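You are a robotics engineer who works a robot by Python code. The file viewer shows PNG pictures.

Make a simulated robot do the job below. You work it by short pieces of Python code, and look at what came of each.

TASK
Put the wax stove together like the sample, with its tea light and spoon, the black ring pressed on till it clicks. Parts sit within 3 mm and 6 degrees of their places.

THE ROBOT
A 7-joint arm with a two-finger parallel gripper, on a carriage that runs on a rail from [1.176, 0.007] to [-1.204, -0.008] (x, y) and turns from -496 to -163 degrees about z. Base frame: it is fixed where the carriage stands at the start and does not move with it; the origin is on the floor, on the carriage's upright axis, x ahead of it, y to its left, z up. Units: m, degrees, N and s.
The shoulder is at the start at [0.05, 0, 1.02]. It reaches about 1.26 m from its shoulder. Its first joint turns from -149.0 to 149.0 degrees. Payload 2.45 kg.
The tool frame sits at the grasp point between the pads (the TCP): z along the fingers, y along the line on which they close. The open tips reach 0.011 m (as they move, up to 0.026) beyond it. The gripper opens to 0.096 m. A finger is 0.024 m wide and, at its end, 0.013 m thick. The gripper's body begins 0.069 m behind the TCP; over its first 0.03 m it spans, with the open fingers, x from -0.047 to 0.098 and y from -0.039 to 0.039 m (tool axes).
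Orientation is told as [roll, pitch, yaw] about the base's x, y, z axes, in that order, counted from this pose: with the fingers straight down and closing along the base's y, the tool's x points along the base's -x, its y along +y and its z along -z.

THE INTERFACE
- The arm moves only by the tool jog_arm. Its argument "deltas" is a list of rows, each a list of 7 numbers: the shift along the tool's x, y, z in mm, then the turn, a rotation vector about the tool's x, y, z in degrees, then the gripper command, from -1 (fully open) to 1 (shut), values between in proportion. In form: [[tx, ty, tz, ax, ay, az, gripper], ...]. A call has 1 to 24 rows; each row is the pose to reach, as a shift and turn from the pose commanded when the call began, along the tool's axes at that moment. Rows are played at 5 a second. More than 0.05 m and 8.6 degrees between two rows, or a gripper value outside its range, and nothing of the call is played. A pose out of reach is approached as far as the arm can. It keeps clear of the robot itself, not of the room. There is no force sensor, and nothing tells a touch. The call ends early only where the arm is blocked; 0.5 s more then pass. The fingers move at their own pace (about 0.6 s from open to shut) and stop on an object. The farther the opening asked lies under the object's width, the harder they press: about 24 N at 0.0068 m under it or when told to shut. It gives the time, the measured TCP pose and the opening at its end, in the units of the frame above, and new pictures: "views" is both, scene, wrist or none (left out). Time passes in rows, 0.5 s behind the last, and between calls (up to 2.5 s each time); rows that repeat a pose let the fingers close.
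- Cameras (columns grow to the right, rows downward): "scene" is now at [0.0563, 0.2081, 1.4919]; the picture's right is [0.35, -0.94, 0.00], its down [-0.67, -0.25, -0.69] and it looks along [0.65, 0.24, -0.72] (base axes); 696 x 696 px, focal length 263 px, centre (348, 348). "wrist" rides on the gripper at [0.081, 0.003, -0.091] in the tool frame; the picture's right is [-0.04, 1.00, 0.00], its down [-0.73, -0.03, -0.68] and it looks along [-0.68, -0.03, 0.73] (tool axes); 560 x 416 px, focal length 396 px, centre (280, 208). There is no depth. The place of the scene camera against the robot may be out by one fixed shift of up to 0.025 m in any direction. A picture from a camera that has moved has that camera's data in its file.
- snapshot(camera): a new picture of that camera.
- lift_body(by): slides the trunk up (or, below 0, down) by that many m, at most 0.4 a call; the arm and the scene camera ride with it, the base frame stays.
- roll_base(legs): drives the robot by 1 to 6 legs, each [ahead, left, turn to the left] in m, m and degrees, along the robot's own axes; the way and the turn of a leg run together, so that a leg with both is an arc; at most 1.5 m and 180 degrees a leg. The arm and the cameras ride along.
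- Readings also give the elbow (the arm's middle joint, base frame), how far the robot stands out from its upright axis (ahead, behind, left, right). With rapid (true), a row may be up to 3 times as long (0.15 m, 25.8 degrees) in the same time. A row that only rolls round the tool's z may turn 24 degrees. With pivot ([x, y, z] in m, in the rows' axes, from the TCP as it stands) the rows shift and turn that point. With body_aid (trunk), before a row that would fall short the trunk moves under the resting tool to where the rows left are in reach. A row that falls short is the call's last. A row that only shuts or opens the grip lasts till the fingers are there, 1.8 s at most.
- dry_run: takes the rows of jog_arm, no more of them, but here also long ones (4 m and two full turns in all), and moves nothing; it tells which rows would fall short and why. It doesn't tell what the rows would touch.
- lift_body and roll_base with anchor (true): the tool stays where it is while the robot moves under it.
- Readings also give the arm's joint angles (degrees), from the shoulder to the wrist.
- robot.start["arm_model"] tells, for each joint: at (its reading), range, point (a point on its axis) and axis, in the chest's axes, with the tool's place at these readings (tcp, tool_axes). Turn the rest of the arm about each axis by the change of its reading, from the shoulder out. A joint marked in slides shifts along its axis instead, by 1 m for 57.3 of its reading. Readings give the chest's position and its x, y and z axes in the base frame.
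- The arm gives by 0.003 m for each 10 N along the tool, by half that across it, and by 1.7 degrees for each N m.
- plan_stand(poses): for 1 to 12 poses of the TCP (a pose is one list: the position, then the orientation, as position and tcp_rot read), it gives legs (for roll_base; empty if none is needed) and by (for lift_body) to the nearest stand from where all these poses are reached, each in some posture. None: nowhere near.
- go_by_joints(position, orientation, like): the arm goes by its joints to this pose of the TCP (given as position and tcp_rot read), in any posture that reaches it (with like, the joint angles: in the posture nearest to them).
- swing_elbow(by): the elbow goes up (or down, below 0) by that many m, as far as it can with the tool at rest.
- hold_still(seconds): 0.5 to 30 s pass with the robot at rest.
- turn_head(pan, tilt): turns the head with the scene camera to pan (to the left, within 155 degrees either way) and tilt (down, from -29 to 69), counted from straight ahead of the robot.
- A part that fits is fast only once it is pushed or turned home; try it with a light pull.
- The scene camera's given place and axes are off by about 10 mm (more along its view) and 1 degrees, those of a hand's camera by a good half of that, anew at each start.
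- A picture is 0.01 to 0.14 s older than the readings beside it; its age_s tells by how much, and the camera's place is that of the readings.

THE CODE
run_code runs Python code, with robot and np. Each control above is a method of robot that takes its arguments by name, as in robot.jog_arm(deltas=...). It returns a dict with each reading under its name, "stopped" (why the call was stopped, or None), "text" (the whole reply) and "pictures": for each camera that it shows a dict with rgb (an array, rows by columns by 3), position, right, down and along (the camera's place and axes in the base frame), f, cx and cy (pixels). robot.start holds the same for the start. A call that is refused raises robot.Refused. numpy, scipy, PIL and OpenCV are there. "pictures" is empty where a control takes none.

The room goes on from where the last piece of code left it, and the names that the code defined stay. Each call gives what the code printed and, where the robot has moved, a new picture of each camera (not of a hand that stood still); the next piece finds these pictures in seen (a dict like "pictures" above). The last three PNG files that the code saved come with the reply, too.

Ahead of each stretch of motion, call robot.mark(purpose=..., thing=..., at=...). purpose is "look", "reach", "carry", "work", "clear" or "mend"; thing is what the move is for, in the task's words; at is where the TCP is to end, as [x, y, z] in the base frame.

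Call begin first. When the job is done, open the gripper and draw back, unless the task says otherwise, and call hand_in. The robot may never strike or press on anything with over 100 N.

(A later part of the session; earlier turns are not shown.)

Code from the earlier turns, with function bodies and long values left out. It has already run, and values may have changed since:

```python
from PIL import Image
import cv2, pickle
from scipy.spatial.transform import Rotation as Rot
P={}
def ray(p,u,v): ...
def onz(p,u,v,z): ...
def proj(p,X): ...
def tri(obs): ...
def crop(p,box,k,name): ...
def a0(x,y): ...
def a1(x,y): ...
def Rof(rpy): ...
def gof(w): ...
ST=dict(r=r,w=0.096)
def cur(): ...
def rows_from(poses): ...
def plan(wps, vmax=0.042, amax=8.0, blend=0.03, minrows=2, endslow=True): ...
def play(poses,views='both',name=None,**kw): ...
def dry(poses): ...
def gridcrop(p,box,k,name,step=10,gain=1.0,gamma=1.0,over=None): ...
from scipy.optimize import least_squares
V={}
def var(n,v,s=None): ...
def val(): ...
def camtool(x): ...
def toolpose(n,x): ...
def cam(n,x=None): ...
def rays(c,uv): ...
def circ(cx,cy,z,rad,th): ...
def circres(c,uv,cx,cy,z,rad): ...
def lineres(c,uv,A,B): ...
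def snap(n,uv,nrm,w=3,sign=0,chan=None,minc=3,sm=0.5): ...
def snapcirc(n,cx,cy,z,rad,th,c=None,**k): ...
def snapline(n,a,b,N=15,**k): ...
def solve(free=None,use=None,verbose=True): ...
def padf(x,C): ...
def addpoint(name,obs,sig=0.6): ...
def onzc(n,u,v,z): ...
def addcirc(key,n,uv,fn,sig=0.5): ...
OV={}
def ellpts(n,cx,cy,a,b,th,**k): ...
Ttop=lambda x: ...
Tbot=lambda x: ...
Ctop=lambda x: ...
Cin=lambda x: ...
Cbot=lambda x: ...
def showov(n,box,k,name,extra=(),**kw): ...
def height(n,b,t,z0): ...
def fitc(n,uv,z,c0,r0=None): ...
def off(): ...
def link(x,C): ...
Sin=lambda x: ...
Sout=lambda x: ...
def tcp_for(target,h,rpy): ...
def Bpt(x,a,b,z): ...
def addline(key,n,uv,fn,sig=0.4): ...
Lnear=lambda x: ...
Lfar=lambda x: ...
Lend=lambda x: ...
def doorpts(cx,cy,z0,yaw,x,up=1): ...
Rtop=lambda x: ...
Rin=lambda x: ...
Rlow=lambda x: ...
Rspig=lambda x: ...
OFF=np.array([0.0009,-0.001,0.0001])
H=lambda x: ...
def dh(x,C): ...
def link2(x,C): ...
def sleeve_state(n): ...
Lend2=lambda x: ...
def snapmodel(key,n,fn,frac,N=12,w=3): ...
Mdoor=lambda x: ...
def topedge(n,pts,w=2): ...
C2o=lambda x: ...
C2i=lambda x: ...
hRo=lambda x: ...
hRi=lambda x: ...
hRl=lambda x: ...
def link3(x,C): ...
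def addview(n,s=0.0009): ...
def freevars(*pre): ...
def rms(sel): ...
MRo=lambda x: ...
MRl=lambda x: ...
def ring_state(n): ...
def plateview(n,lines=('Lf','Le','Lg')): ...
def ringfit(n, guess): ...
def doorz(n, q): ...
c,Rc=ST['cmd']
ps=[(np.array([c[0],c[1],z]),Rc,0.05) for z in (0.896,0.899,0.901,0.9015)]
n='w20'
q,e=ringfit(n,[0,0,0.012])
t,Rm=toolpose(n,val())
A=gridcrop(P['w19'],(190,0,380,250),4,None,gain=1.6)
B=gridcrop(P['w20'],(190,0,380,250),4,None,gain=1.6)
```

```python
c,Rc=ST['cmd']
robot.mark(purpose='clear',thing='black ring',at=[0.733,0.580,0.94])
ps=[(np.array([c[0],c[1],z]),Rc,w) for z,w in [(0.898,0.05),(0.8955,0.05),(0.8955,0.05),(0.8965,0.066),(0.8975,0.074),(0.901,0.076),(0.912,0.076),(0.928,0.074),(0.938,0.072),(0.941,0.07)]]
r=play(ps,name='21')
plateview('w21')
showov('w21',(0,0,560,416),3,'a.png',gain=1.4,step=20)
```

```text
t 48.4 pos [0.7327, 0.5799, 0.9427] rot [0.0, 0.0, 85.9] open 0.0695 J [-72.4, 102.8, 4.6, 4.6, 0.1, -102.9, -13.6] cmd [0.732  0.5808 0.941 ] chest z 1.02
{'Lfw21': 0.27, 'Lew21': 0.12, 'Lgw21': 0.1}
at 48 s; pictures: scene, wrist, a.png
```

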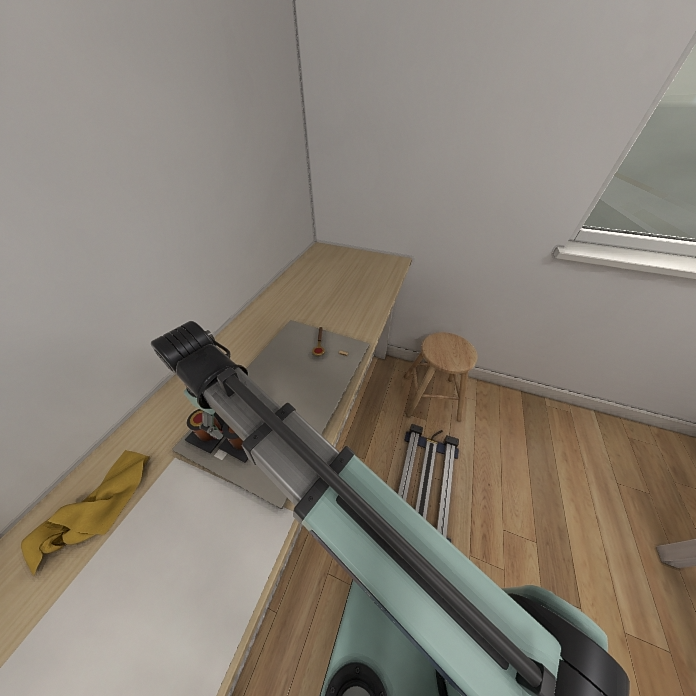

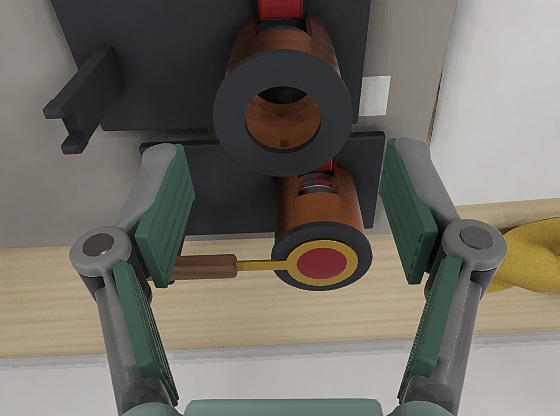

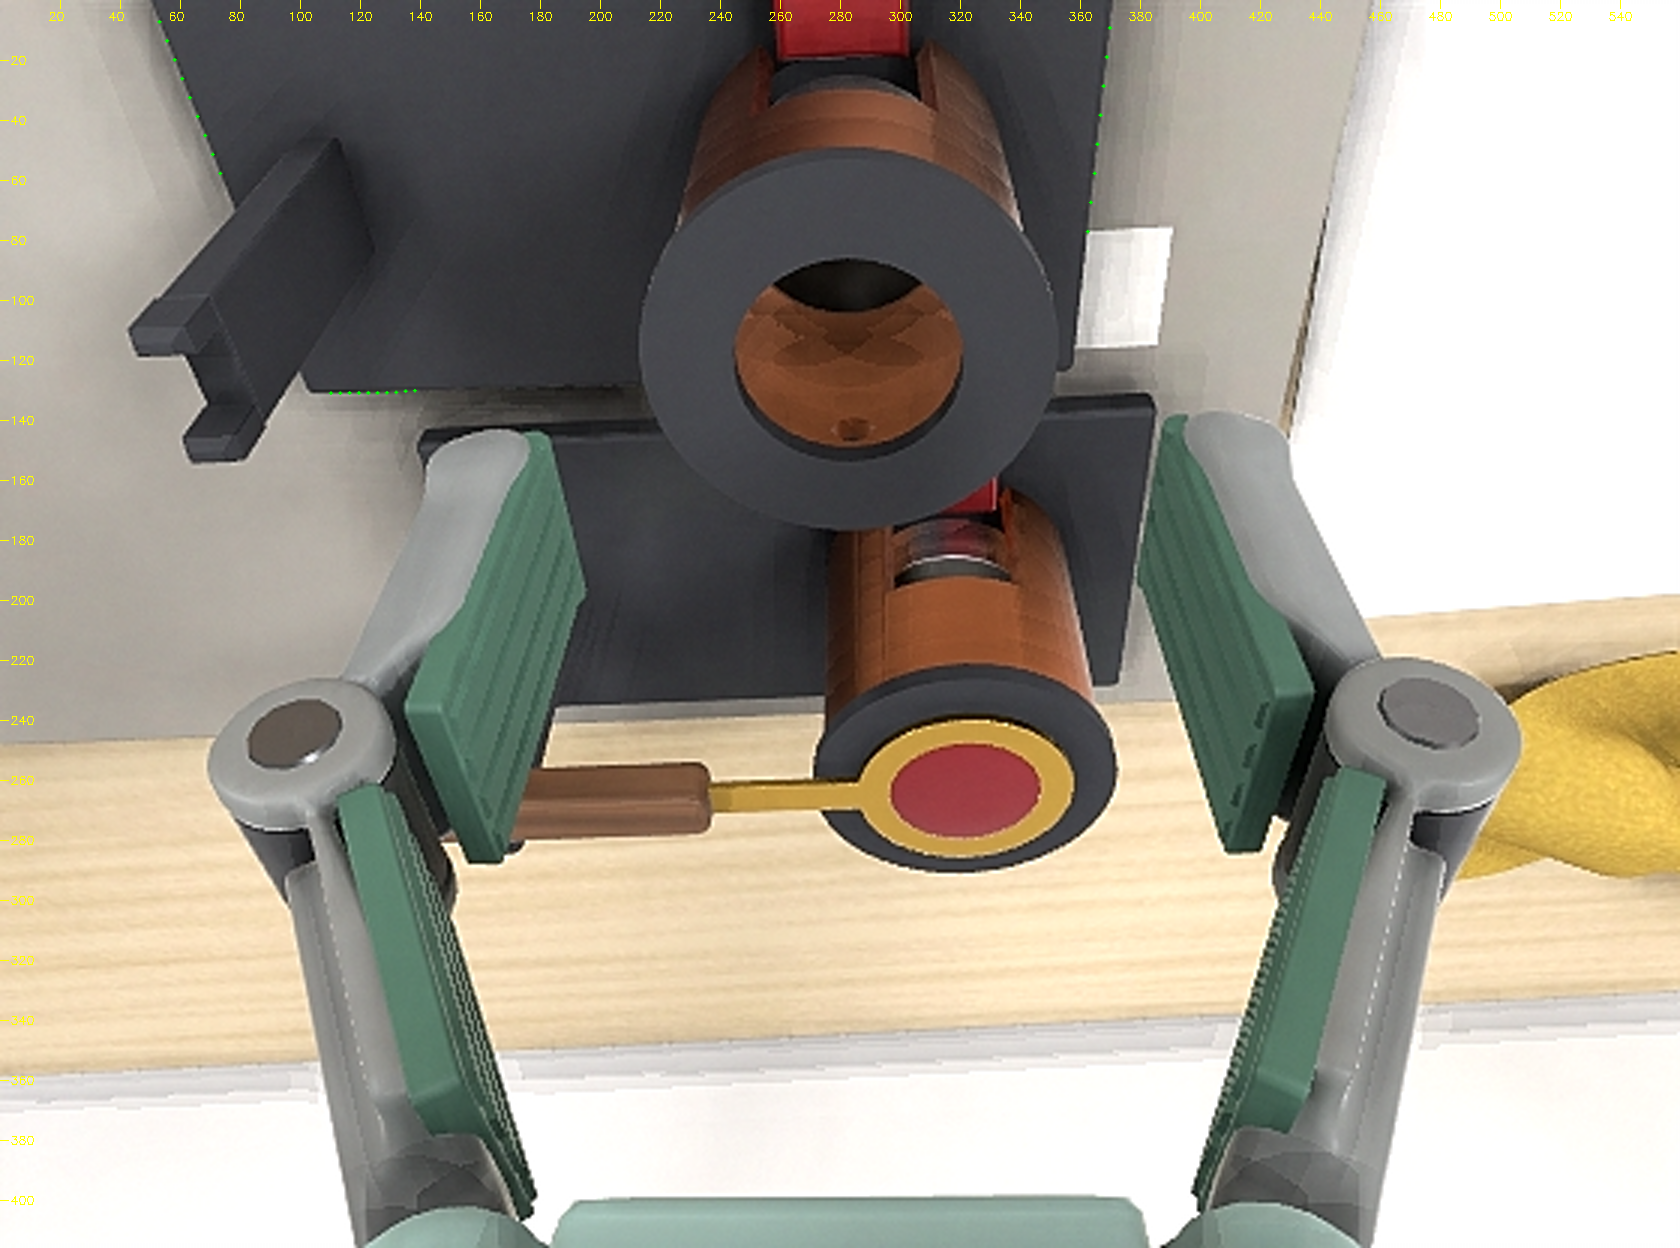

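```python
A=gridcrop(P['w12'],(60,325,400,400),4,None,gain=1.3);B=gridcrop(P['w14'],(60,245,400,320),4,None,gain=1.3);Cc=gridcrop(P['w5'],(60,275,400,350),4,None,gain=1.3);D=gridcrop(P['w17'],(60,270,400,345),4,None,gain=1.3)
Image.fromarray(np.vstack([A,B,Cc,D])).save('a.png')
A=gridcrop(P['w21'],(35,85,110,165),9,None,gain=2.4);B=gridcrop(P['w17'],(0,125,75,205),9,None,gain=2.4);Cc=gridcrop(P['w14'],(15,105,90,185),9,None,gain=2.4);D=gridcrop(P['w8'],(5,120,80,200),9,None,gain=2.4)
Image.fromarray(np.vstack([np.hstack([A,B]),np.hstack([Cc,D])])).save('b.png')
A=gridcrop(P['w3'],(0,110,110,210),6,None,gain=1.3);B=gridcrop(P['w4'],(0,160,110,260),6,None,gain=1.3)
Cc=gridcrop(P['w10'],(200,330,420,410),6,None,gain=1.3)
Image.fromarray(np.vstack([np.hstack([A,B]),Cc])).save('c.png')
```

```text
at 48 s; pictures: a.png, b.png, c.png
```

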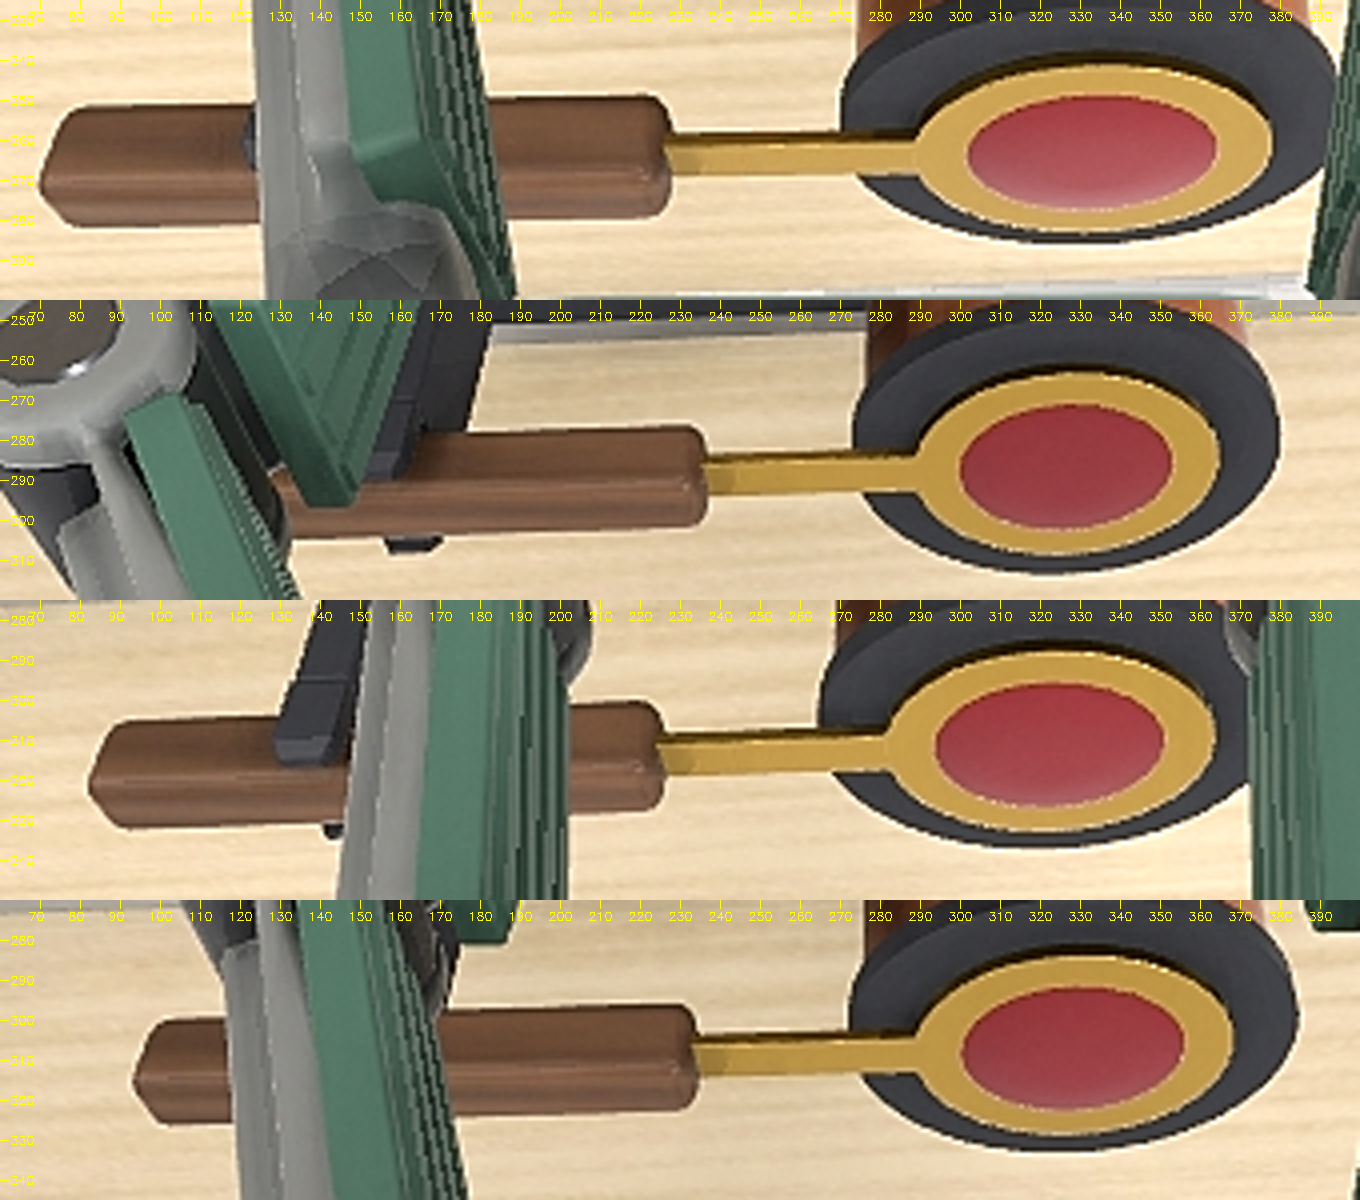

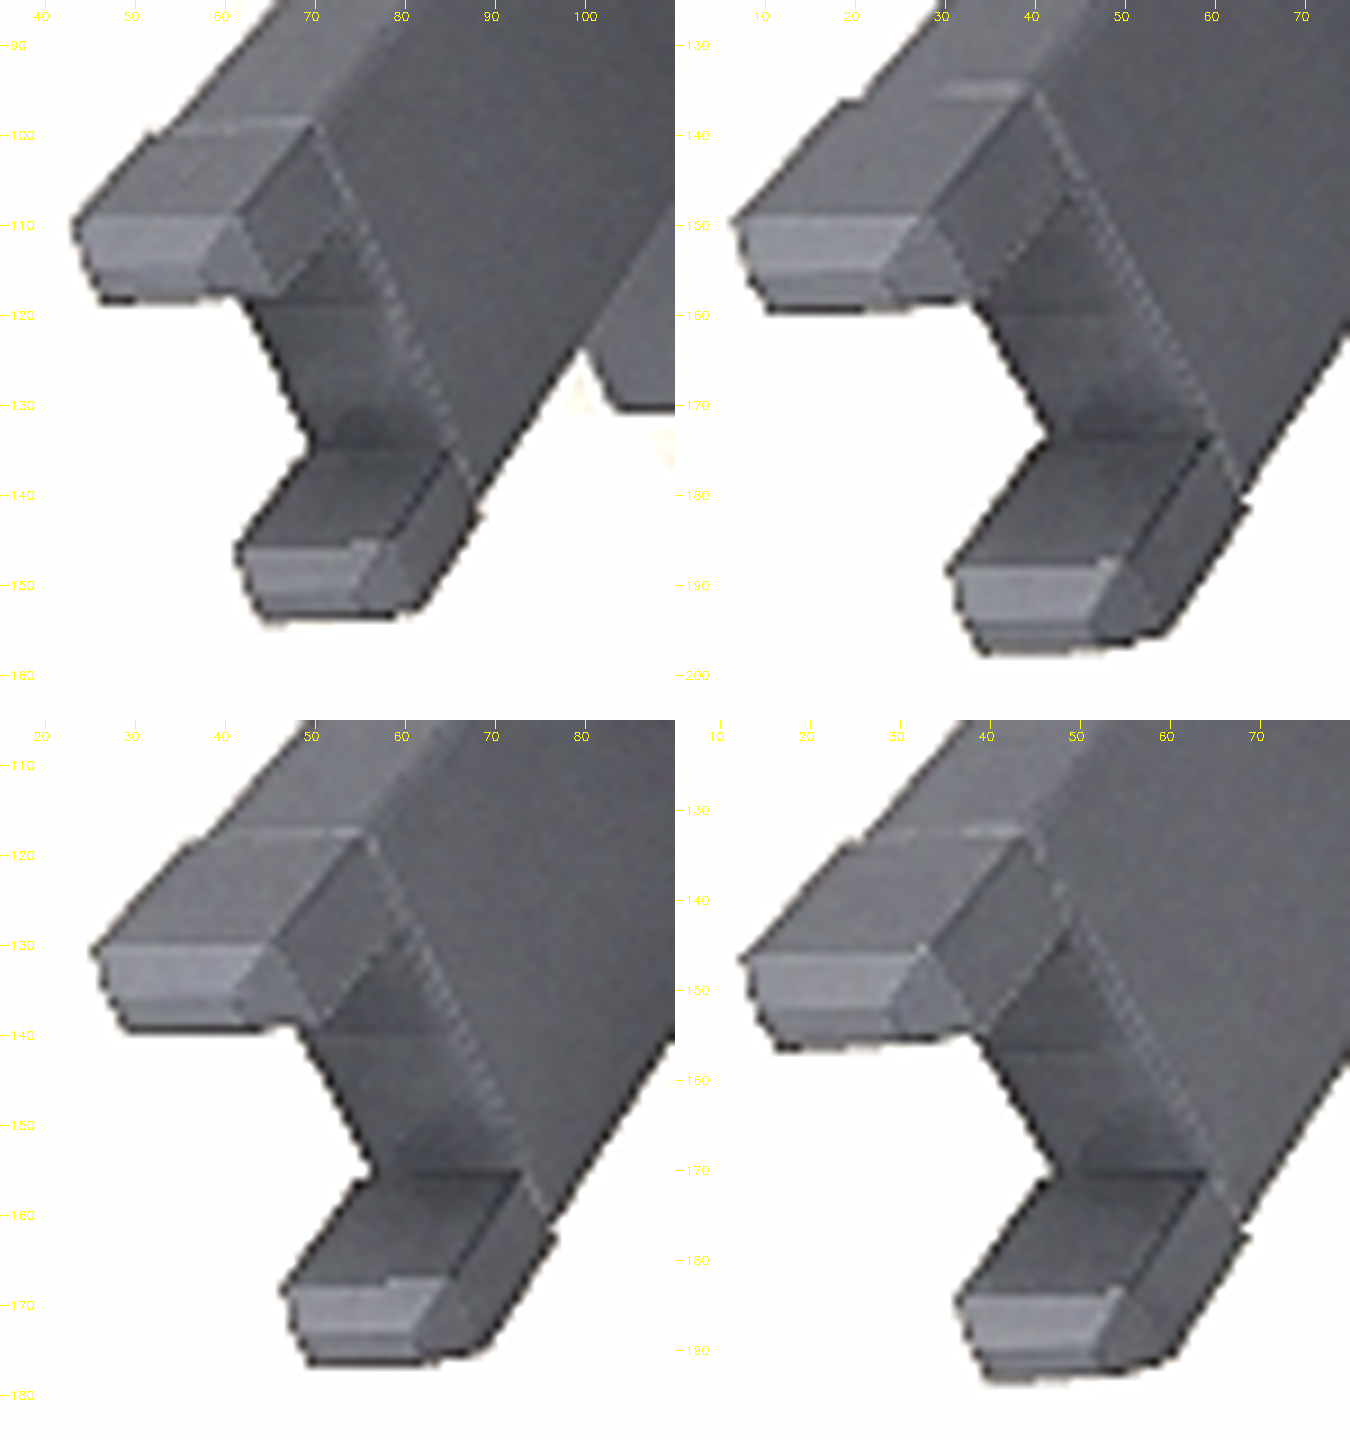

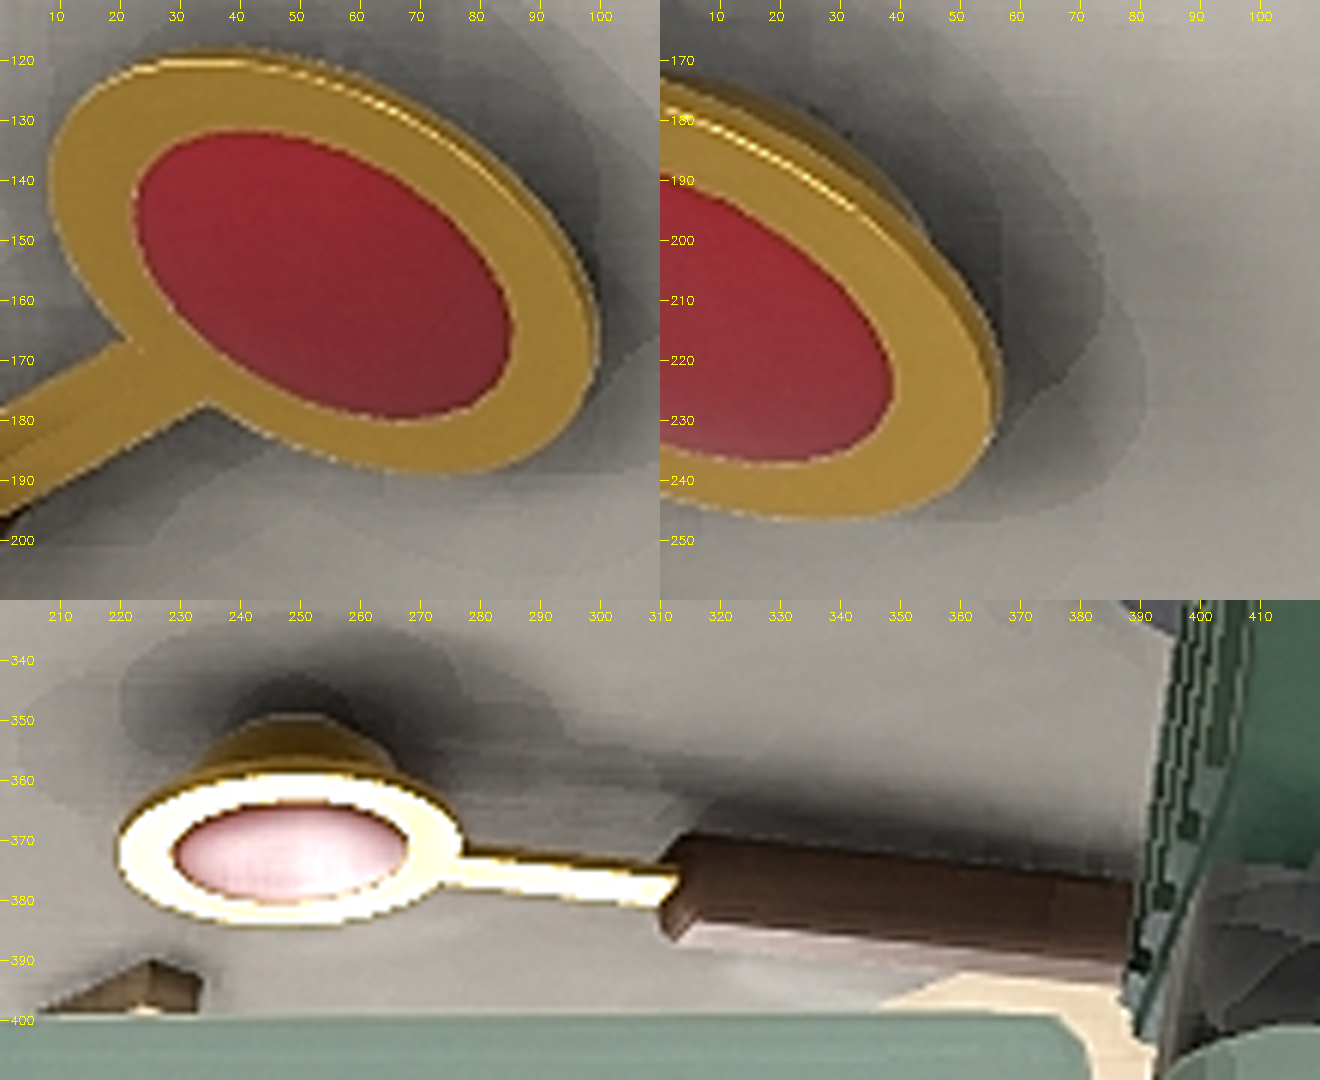

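```python
x=val()
def T3(obs): return tri([(cam(n),u,v) for n,u,v in obs])
def inB(X):
    t=np.radians(x['Byaw']); d=X-[x['Sx'],x['Sy'],0]; return np.array([d[0]*np.cos(t)+d[1]*np.sin(t),-d[0]*np.sin(t)+d[1]*np.cos(t),X[2]])
for nm,obs in dict(
  nearprong_outer_shoulder=[('w21',42.8,109.5),('w17',6,149.3),('w14',25,130.3),('w8',12,146.3)],
  nearprong_top_in=[('w21',46,118.8),('w17',10.2,159.8),('w14',29,139.8),('w8',16.3,156.8)],
  farprong_in_shoulder=[('w21',61,146),('w17',30,188),('w14',46,168),('w8',36,184.3)],
  farprong_top_out=[('w21',64,154.3),('w17',34,198),('w14',49.3,176.8),('w8',39.5,193.8)],
  slot_floor_far=[('w21',85.5,134.5),('w17',60,173.3),('w14',73.3,155),('w8',64.3,170)],
  farprong_base_out=[('w21',88.7,142.3),('w17',64,181.5),('w14',77.3,162.5),('w8',69,177.5)],
  ).items():
    X,e=T3(obs); print(nm,X,inB(X),np.abs(e).max())
def redpts(n,box,thr=None):
    a=P[n]['rgb'][box[1]:box[3],box[0]:box[2]].astype(np.float32)
    g=cv2.resize((a[...,1]-a[...,2])/(a[...,0]+1),None,fx=6,fy=6,interpolation=cv2.INTER_CUBIC)
    rr=cv2.resize((a[...,0]-a[...,1]),None,fx=6,fy=6,interpolation=cv2.INTER_CUBIC)
    m=((g<0.17)&(rr>20)).astype(np.uint8); cs,_=cv2.findContours(m,cv2.RETR_EXTERNAL,cv2.CHAIN_APPROX_NONE); cn=max(cs,key=cv2.contourArea)[:,0]
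    uv=(cn[::max(1,len(cn)//40)]+0.5)/6+[box[0],box[1]]
    return uv[(uv[:,0]>box[0]+1)]
obs={n:redpts(n,b) for n,b in dict(w12=(295,343,372,383),w14=(293,266,360,307),w17=(295,287,362,327),w21=(290,243,353,284),w8=(298,279,364,320)).items()}
s=least_squares(lambda q:np.concatenate([circres(cam(n),uv,*q) for n,uv in obs.items()]),[0.72,0.676,0.889,0.015],x_scale=0.001); print('sample wax',s.x,np.sqrt(np.mean(s.fun**2)),[x[k] for k in ['MRx','MRy','MRz']])
Wm=s.x
for nm,obs2 in dict(neck_far_bowl=[('w12',289,368.6),('w14',289.3,292.6),('w5',282.5,317.6),('w17',289.5,312.8)],neck_far_handle=[('w12',228,368.8),('w14',237,293.6),('w5',226.2,318.6),('w17',234.6,313.8)],
     neck_near_handle=[('w12',226,360.5),('w14',235.2,286),('w5',224,311),('w17',233,306.3)],end_near_top=[('w12',69.8,371),('w5',82,321.3),('w17',93,315)],end_far_top=[('w12',77.5,381.3),('w5',90.5,331.8),('w17',99,325.6)]).items():
    X,e=T3(obs2); print(nm,X,X-Wm[:3],np.abs(e).max())
```

```text
nearprong_outer_shoulder [0.8297 0.5614 0.8907] [ 0.0978 -0.0119  0.8907] 0.3
nearprong_top_in [0.8292 0.5648 0.8924] [ 0.0971 -0.0086  0.8924] 0.2
farprong_in_shoulder [0.8312 0.5795 0.8902] [0.0981 0.0062 0.8902] 0.2
farprong_top_out [0.8298 0.5821 0.8932] [0.0965 0.0087 0.8932] 0.4
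slot_floor_far [0.8233 0.58   0.8815] [0.0902 0.0062 0.8815] 0.4
farprong_base_out [0.8242 0.5847 0.8806] [0.0908 0.0109 0.8806] 0.2
sample wax [0.7197 0.6761 0.8882 0.0144] 0.21931671892840246 [np.float64(0.7197617190886607), np.float64(0.6761737086498222), np.float64(0.8858459096396106)]
neck_far_bowl [0.7406 0.6783 0.8884] [0.0209 0.0021 0.0002] 0.5
neck_far_handle [0.7703 0.677  0.8879] [ 0.0506  0.0009 -0.0003] 0.3
neck_near_handle [0.7707 0.6727 0.8859] [ 0.0509 -0.0034 -0.0023] 0.4
end_near_top [0.8444 0.6661 0.8909] [ 0.1246 -0.01    0.0027] 0.1
end_far_top [0.845  0.6763 0.8913] [0.1253 0.0001 0.0031] 1.1
at 48 s; pictures: none, as the robot has not moved
```

```python
ob={'w3':redpts('w3',(15,125,92,186)),'w4':redpts('w4',(0,183,45,242))}
ob['w9']=ellpts('w9',249.1,321.8,16.8,8.6,np.r_[0:360:20],sign=0,chan=[0,1,0],w=1.5)
ob['w10']=ellpts('w10',248.5,371.9,19.5,8.5,np.r_[0:360:20],sign=0,chan=[0,1,0],w=1.5)
def spoonR(yaw,pitch,roll): return Rot.from_euler('xyz',[roll,pitch,yaw],degrees=True).as_matrix()
def local(c,O,Rs):
    return dict(position=Rs.T@(c['position']-O),right=Rs.T@c['right'],down=Rs.T@c['down'],along=Rs.T@c['along'],f=c['f'],cx=280.,cy=208.)
# spoon frame: origin at the wax top centre, x along the handle
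def spres(q):
    O=q[:3];Rs=spoonR(*q[3:6]); out=[]
    for n,uv in ob.items(): out.append(circres(local(cam(n),O,Rs),uv,0,0,0,0.0144)/2)
    for n,X,uv in SPP: out.append(proj(local(cam(n),O,Rs),X)[0]-uv)
    for n,A,B,uv in SPL: out.append(lineres(local(cam(n),O,Rs),uv,A,B)/1.5)
    return np.concatenate(out+[[q[5]/2]])
SPP=[('w9',[0.0505,0.003,-0.0003],(304,328.3)),('w10',[0.0505,0.003,-0.0003],(313,376.5)),('w9',[0.125,0.005,0.004],(377,343)),('w9',[0.125,-0.005,0.004],(372,348.3)),('w2',[0.125,0.005,0.004],(32,239.6)),('w2',[0.125,-0.005,0.004],(23.8,233.3))]
SPL=[('w3',[0.02,0.003,-0.0003],[0.05,0.003,-0.0003],np.array([(35,177),(20,185.3),(2,195)])),
     ('w9',[0.05,-0.0053,0.0043],[0.12,-0.0053,0.0043],snapline('w9',(308,338),(368,347.8),N=8,w=2))]
s=least_squares(spres,[1.085,0.53,0.826,21,2,0],x_scale=[.001,.001,.001,.5,.5,.5],loss='soft_l1'); SP=s.x; print(SP,np.sqrt(np.mean(s.fun**2)),s.fun[-30:].round(1))
Rs=spoonR(*SP[3:6]); G=SP[:3]+Rs@[0.066,0,-0.0012]; print('grip point',G,'handle end underside',SP[:3]+Rs@[0.125,0,-0.007],'mat',x['mat'])
```

```text
[ 1.0823  0.532   0.8267 21.6459  3.6968 -0.261 ] 0.398942192916535 [ 0.3  0.3  0.1 -0.1 -0.2 -0.6 -0.3  0.  -1.4 -0.6  0.8 -0.1  0.4 -0.5
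 -0.5  1.1 -1.2  1.4  1.1  1.   0.8  0.3  0.   0.2  0.1 -0.1 -0.3 -0.3
 -0.2 -0.1]
grip point [1.1435 0.5563 0.8213] handle end underside [1.1979 0.5779 0.8117] mat 0.8117961620525334
at 48 s; pictures: none, as the robot has not moved
```

```python
addcirc('R2i','w21',snapcirc('w21',0.7327,0.580,0.8863,x['Rri'],np.r_[0:360:15],sign=0,chan=[1,0,0],w=2.5,minc=2),lambda x:(x['R2x'],x['R2y'],x['R2z'],x['Rri']))
var('R2x',0.7327);var('R2y',0.58);var('R2z',0.8863)
addcirc('R2l','w21',snapcirc('w21',0.7327,0.580,0.8824,x['Rr'],np.r_[220:315:8],sign=1,chan=[1,0,0],w=2.5,minc=4),lambda x:(x['R2x'],x['R2y'],x['R2z']-x['Rfl'],x['Rr']))
addcirc('R2o','w21',snapcirc('w21',0.7327,0.580,0.8863,x['Rr'],np.r_[-20:140:8],sign=0,w=2.5,minc=2.5),lambda x:(x['R2x'],x['R2y'],x['R2z'],x['Rr']))
solve(free=['R2x','R2y','R2z'],use=['R2i','R2l','R2o'])
GT=SP[:3]+Rs@[0.066,0,0.0185]; print(GT)
robot.mark(purpose='reach',thing='spoon',at=GT.round(4).tolist())
rp=[0,3.7,21.7]
ps=plan([([0.90,0.565,0.95],[0,1.5,57],0.055),(GT+Rs@[-0.025,0,0.045]-OFF,rp,0.04)],vmax=0.044,blend=0.07)
r=play(ps,name='22')
gridcrop(P['w22'],(140,0,440,330),4,'a.png',gain=1.3)
```

```text
{'R2i': 1.08, 'R2l': 0.87, 'R2o': 0.73}
R2x=0.7327±0.0001, R2y=0.5800±0.0001, R2z=0.8866±0.0003
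[1.1446 0.5569 0.8409]
t 51.3 pos [1.1263, 0.5477, 0.8883] rot [0.3, 3.7, 21.9] open 0.0403 J [-43.1, 96.0, 10.1, 10.1, 1.6, -99.4, 21.2] cmd [1.1231 0.5499 0.8874] chest z 1.02
at 51 s; pictures: scene, wrist, a.png
```

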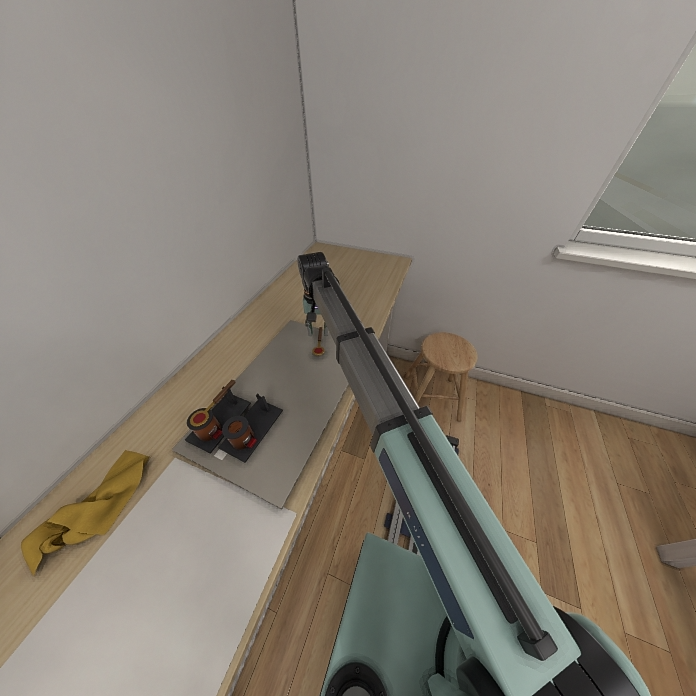

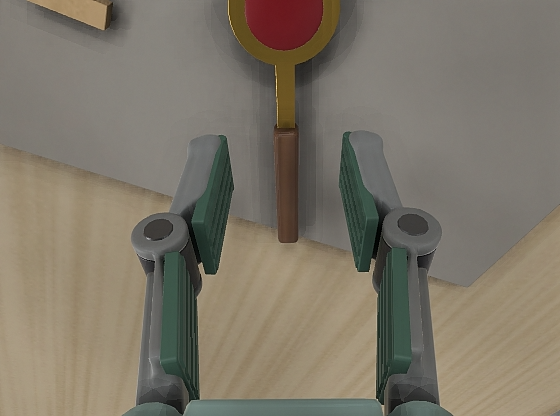

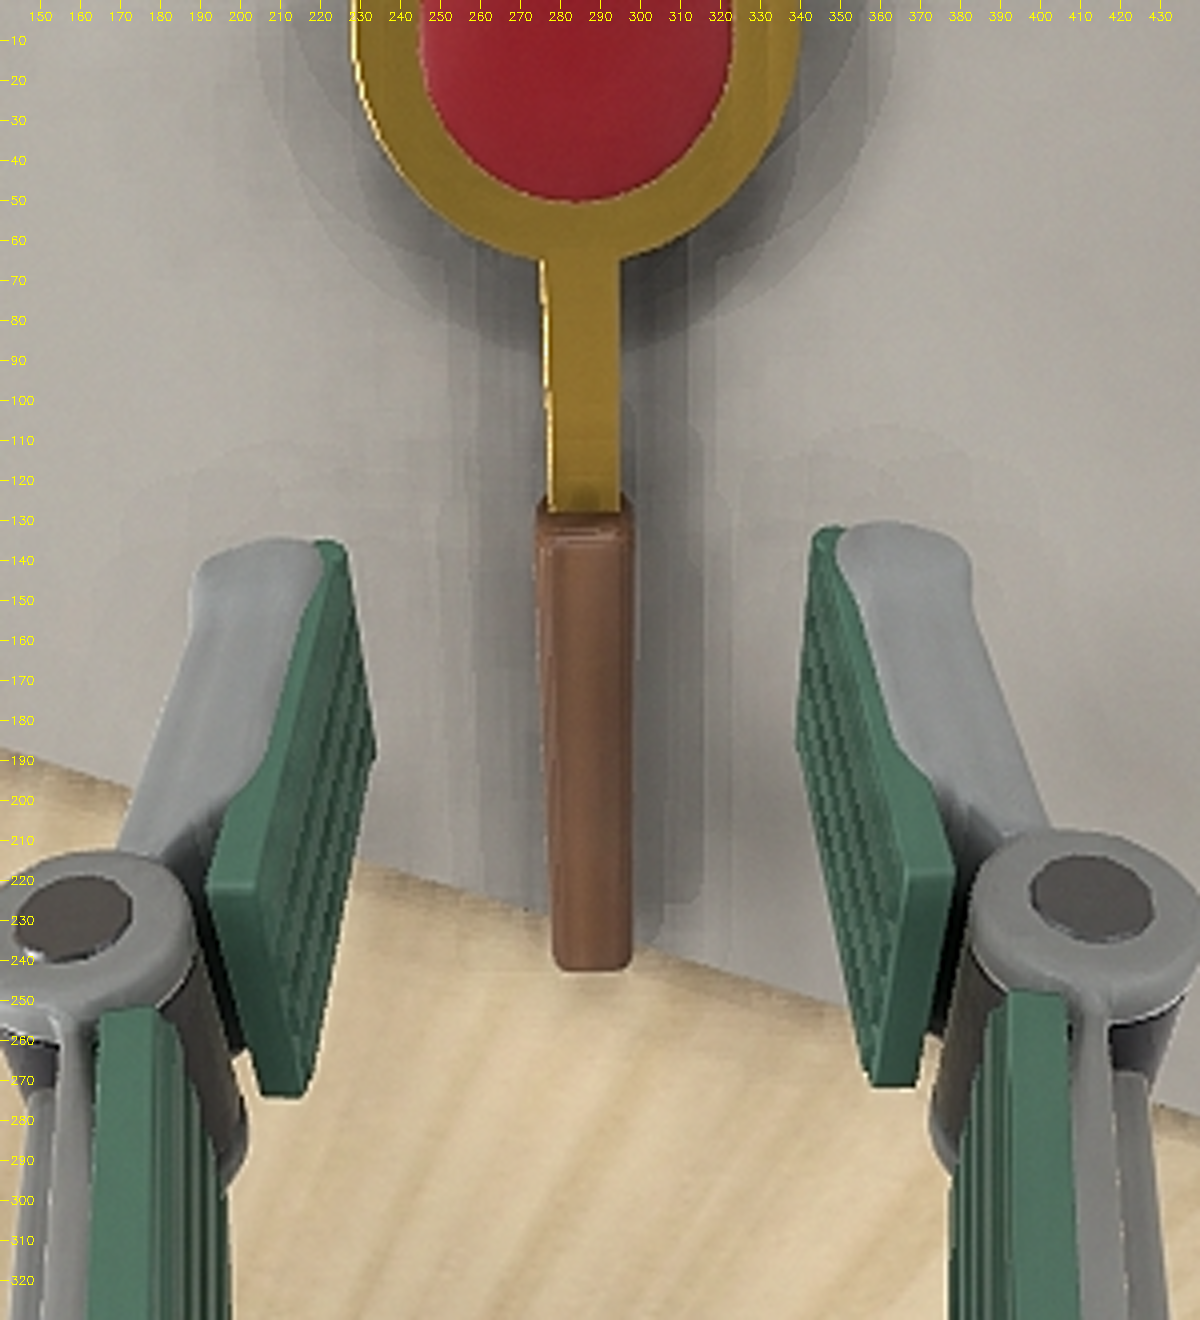

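```python
addview('w22')
uv=redpts('w22',(238,0,330,58)); uv=uv[uv[:,1]>2]
e_h1=snapline('w22',(274.3,140),(278,236),N=10,w=2); e_h2=snapline('w22',(298.6,140),(298,232),N=10,w=2)
def res22(q):
    xx=val(); xx.update({f'w22t{i}':q[i] for i in range(3)}); xx['w22r2']=q[3]
    c=local(cam('w22',xx),SP[:3],Rs)
    return np.r_[circres(c,uv,0,0,0,0.0144)/1.0,lineres(c,e_h1,[0.05,-q[4],0.003],[0.12,-q[4],0.003]),lineres(c,e_h2,[0.05,q[4],0.003],[0.12,q[4],0.003]),(proj(c,[0.125,0,0.004])[0,1]-242.7)/1.0,q[:3]/0.0012,q[3]/0.4]
s=least_squares(res22,[0,0,0,0,0.0055],x_scale=[.001,.001,.001,.2,.001],loss='soft_l1'); print(s.x,np.sqrt(np.mean(s.fun**2)))
t22=P['w22']['tcp']+s.x[:3]; print('tool',t22,'minus cmd',t22-ST['cmd'][0],'spoon in tool',Rof(P['w22']['rot']).T@(SP[:3]-t22))
```

```text
[-0.0015  0.0005 -0.0007  0.3158  0.0056] 0.49475986838376096
tool [1.1248 0.5482 0.8876] minus cmd [ 0.0017 -0.0017  0.0002] spoon in tool [0.0415 0.0005 0.0636]
at 51 s; pictures: none, as the robot has not moved
```

```python
o=np.array([0.0014,-0.0014,0.0]); rp=[-0.2,3.7,21.3]
ps=plan([(GT-o+[0,0,0.022],rp,0.033),(GT-o,rp,0.026)],vmax=0.02,blend=0.012)
ps+=[(ps[-1][0],ps[-1][1],0.002)]*3
r=play(ps,name='23')
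gridcrop(P['w23'],(170,0,400,330),4,'a.png',gain=1.3)
```

```text
t 53.7 pos [1.1449, 0.5578, 0.841] rot [-0.2, 3.8, 21.4] open 0.012 J [-42.8, 92.6, 10.6, 10.6, 1.2, -96.2, 21.3] cmd [1.1432 0.5583 0.8409] chest z 1.02
at 54 s; pictures: scene, wrist, a.png
```

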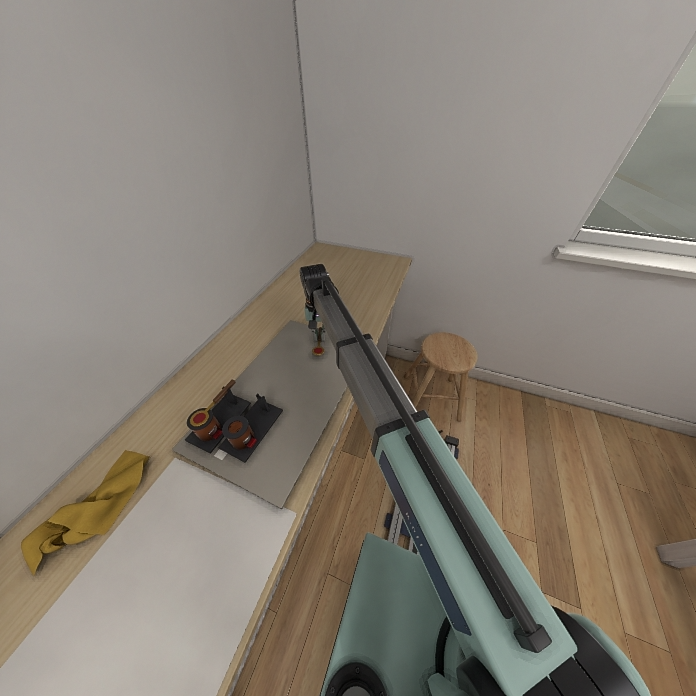

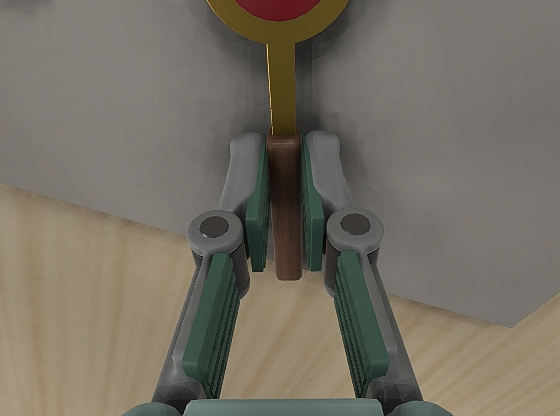

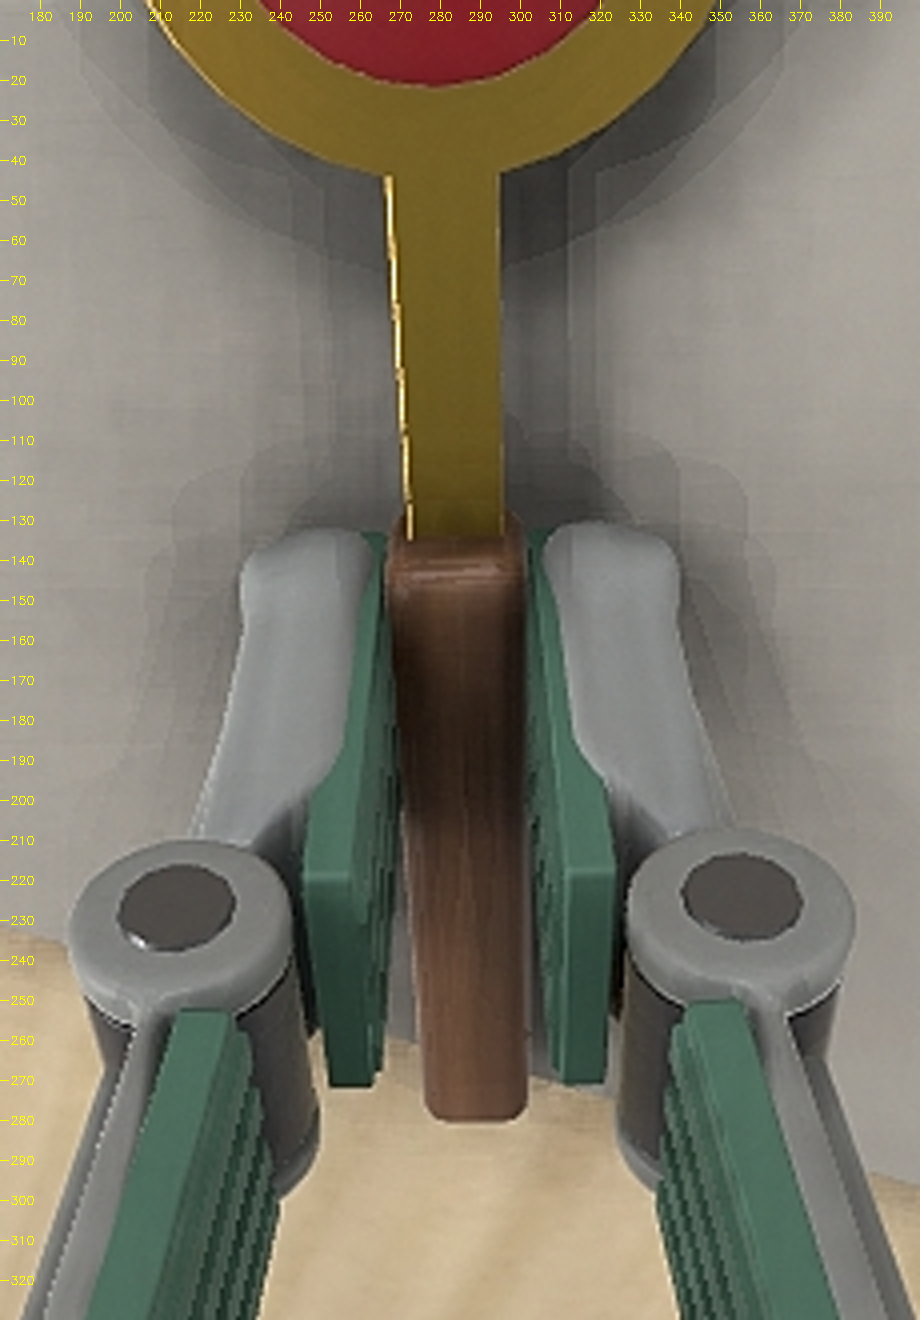

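```python
def spoon_in_hand(n,q0):
    uv=redpts(n,(228,0,330,30)); uv=uv[uv[:,1]>2]
    e1=snapline(n,(275.5,240),(276,274),N=6,w=2.5); e2=snapline(n,(301.6,240),(301.6,274),N=6,w=2.5)
    ee=snapline(n,(283,280),(295,280),N=4,w=4)
    c0=cam('tool')
    def f(q):
        Rq=Rot.from_euler('yz',q[3:5],degrees=True).as_matrix()@np.diag([-1.,1,-1]); c=local(c0,q[:3],Rq)
        return np.r_[circres(c,uv,0,0,0,0.0144)/1.5,lineres(c,e1,[0.05,-0.0057,0.003],[0.12,-0.0057,0.003]),lineres(c,e2,[0.05,0.0057,0.003],[0.12,0.0057,0.003]),(proj(c,[0.125,0,0.004])[0,1]-ee[:,1].mean()),(q[2]-0.0185)/0.0005,q[3]/0.7]
    s=least_squares(f,q0,x_scale=[.001,.001,.001,.2,.2],loss='soft_l1'); print(n,'spoon in hand',s.x,np.sqrt(np.mean(s.fun**2)).round(2),ee[:,1].mean()); return s.x
hS=spoon_in_hand('w23',[0.066,0,0.0185,0,0])
x=val(); yawB=x['Byaw']
Wt=np.array([x['R2x'],x['R2y'],0.8864+0.0024])
TS=tcp_for(Wt,hS[:3],[0,0,yawB]); print(TS,yawB)
robot.mark(purpose='carry',thing='spoon',at=TS.round(4).tolist())
c=ST['cmd'][0]; Tc=TS-[0.001,-0.001,0]
ps=plan([([c[0]-0.01,c[1],0.945],[0,1.5,18],0.002),(Tc+[0.012,0,0.05],[0,0,yawB+0.7],0.002),(Tc+[0,0,0.021],[0,0,yawB],0.002)],vmax=0.036,blend=0.05)
r=play(ps,name='24')
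gridcrop(P['w24'],(0,0,560,416),3,'a.png',gain=1.4,step=20)
```

```text
w23 spoon in hand [ 0.0669 -0.0001  0.0184 -0.0858 -0.2103] 0.36 280.67499999999995
[0.7995 0.5754 0.9072] -4.002075177813947
t 57.3 pos [0.8004, 0.5751, 0.9275] rot [-0.3, -0.2, -3.9] open 0.012 J [-66.4, 101.3, 5.1, 5.1, -0.2, -101.4, 70.0] cmd [0.7985 0.5764 0.9282] chest z 1.02
at 57 s; pictures: scene, wrist, a.png
```

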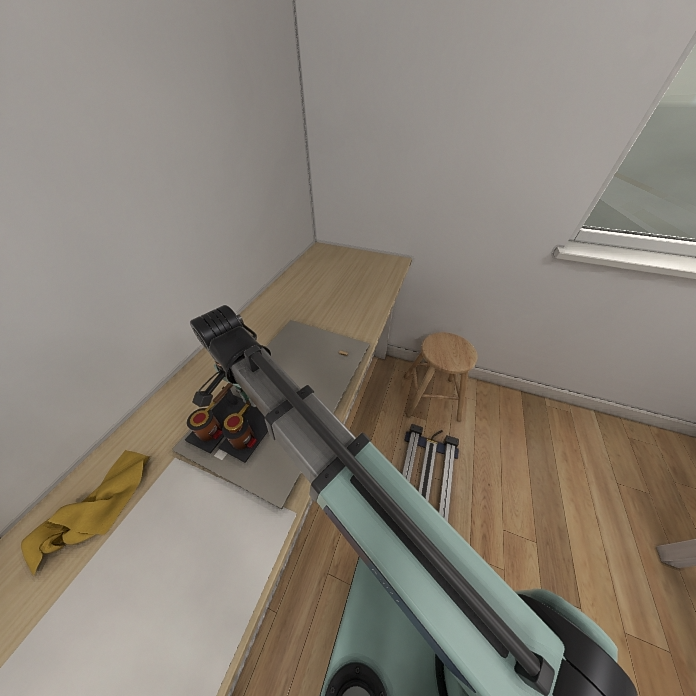

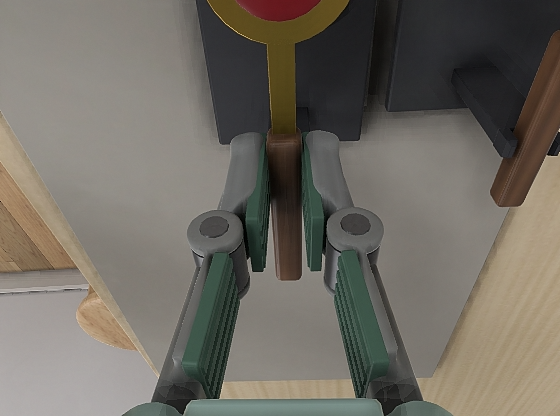

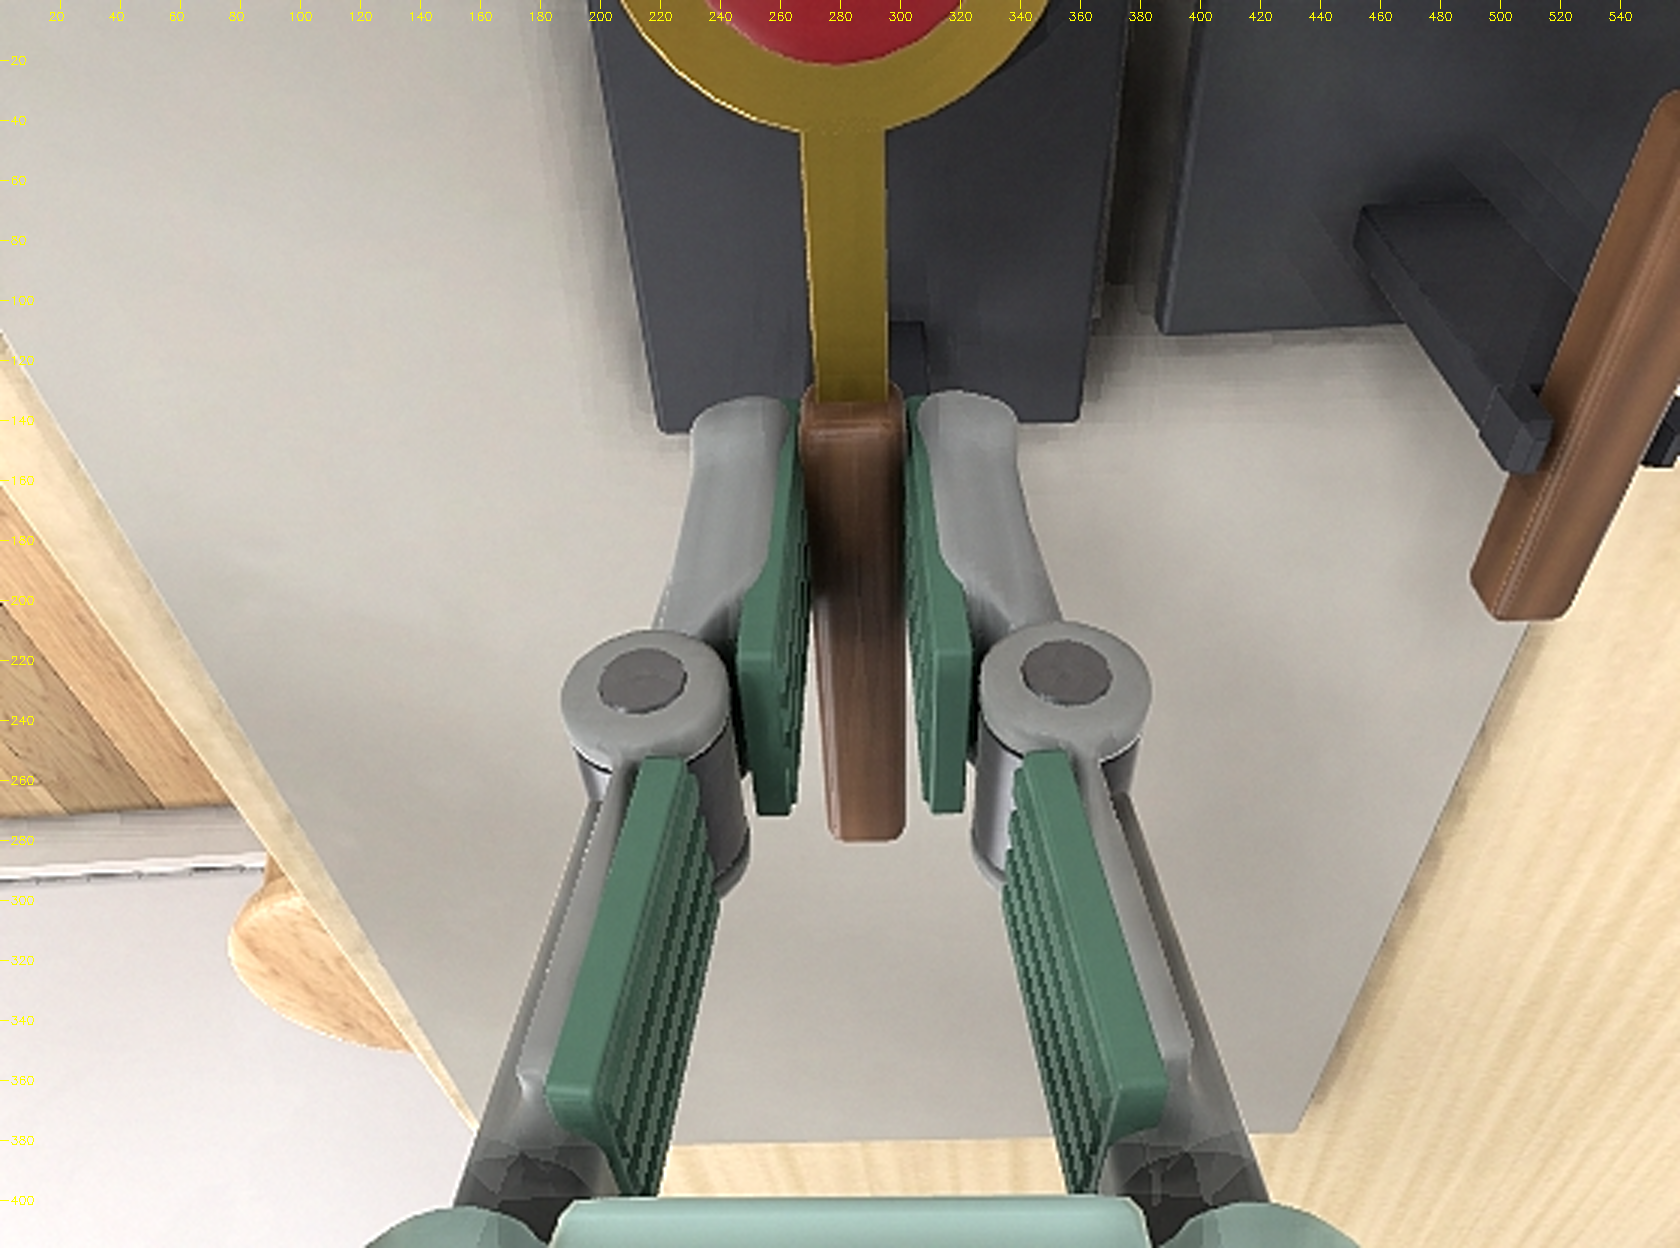

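```python
addview('w24')
for i in range(3): V[f'w24r{i}'][2]=0.1
Ltopnear=lambda x:(Bpt(x,0,-x['Bf'],x['pl']),Bpt(x,.1,-x['Bf'],x['pl']))
addline('La24','w24',snapline('w24',(197,8),(219,136),N=14,w=2.5),Ltopnear)
addline('Lb24','w24',snapline('w24',(364.5,105),(360.2,136),N=6,w=2.5),Lfar)
addline('Lc24','w24',np.r_[snapline('w24',(223,144),(228,144),N=3,w=2),snapline('w24',(342,140.7),(356,140.5),N=4,w=2)],Lend2)
solve(free=freevars('w24'),use=['La24','Lb24','Lc24'],verbose=False); rms(lambda k:k.endswith('24'))
def spoon_state(n):
    x=val(); t,Rm=toolpose(n,x); Rq=Rm@Rot.from_euler('yz',hS[3:5],degrees=True).as_matrix()@np.diag([-1.,1,-1]); O=t+Rm@hS[:3]
    print('tool',t,'minus cmd',t-ST['cmd'][0],'rot corr',[round(x[f'{n}r{i}'],2) for i in range(3)])
    print('bowl minus hole',O-Wt,'handle underside at fork (plate frame)',inB(O+Rq@[0.094,0,-0.0072]),'bowl (plate frame)',inB(O),'hole',inB(Wt))
spoon_state('w24')
x=val()
mod=[(proj(cam('w24'),circ(x['R2x'],x['R2y'],0.8864,0.030,np.arange(-70,70,4.))),(255,0,0)),(proj(cam('w24'),np.array([Bpt(x,0.0902,s*0.011,x['pl']+0.001) for s in(-1,1)])),(255,0,0))]
showov('w24',(185,0,385,160),7,'a.png',gain=2.2,extra=mod)
```

```text
{'La24': 0.23, 'Lb24': 3.2, 'Lc24': 0.69}
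tool [0.8025 0.5743 0.9266] minus cmd [ 0.004  -0.0021 -0.0016] rot corr [np.float64(0.04), np.float64(-0.04), np.float64(-0.07)]
bowl minus hole [ 0.0031 -0.0012  0.0191] handle underside at fork (plate frame) [ 0.097  -0.0008  0.9013] bowl (plate frame) [ 0.003  -0.0011  0.9079] hole [-0.0002 -0.0002  0.8888]
at 57 s; pictures: a.png
```

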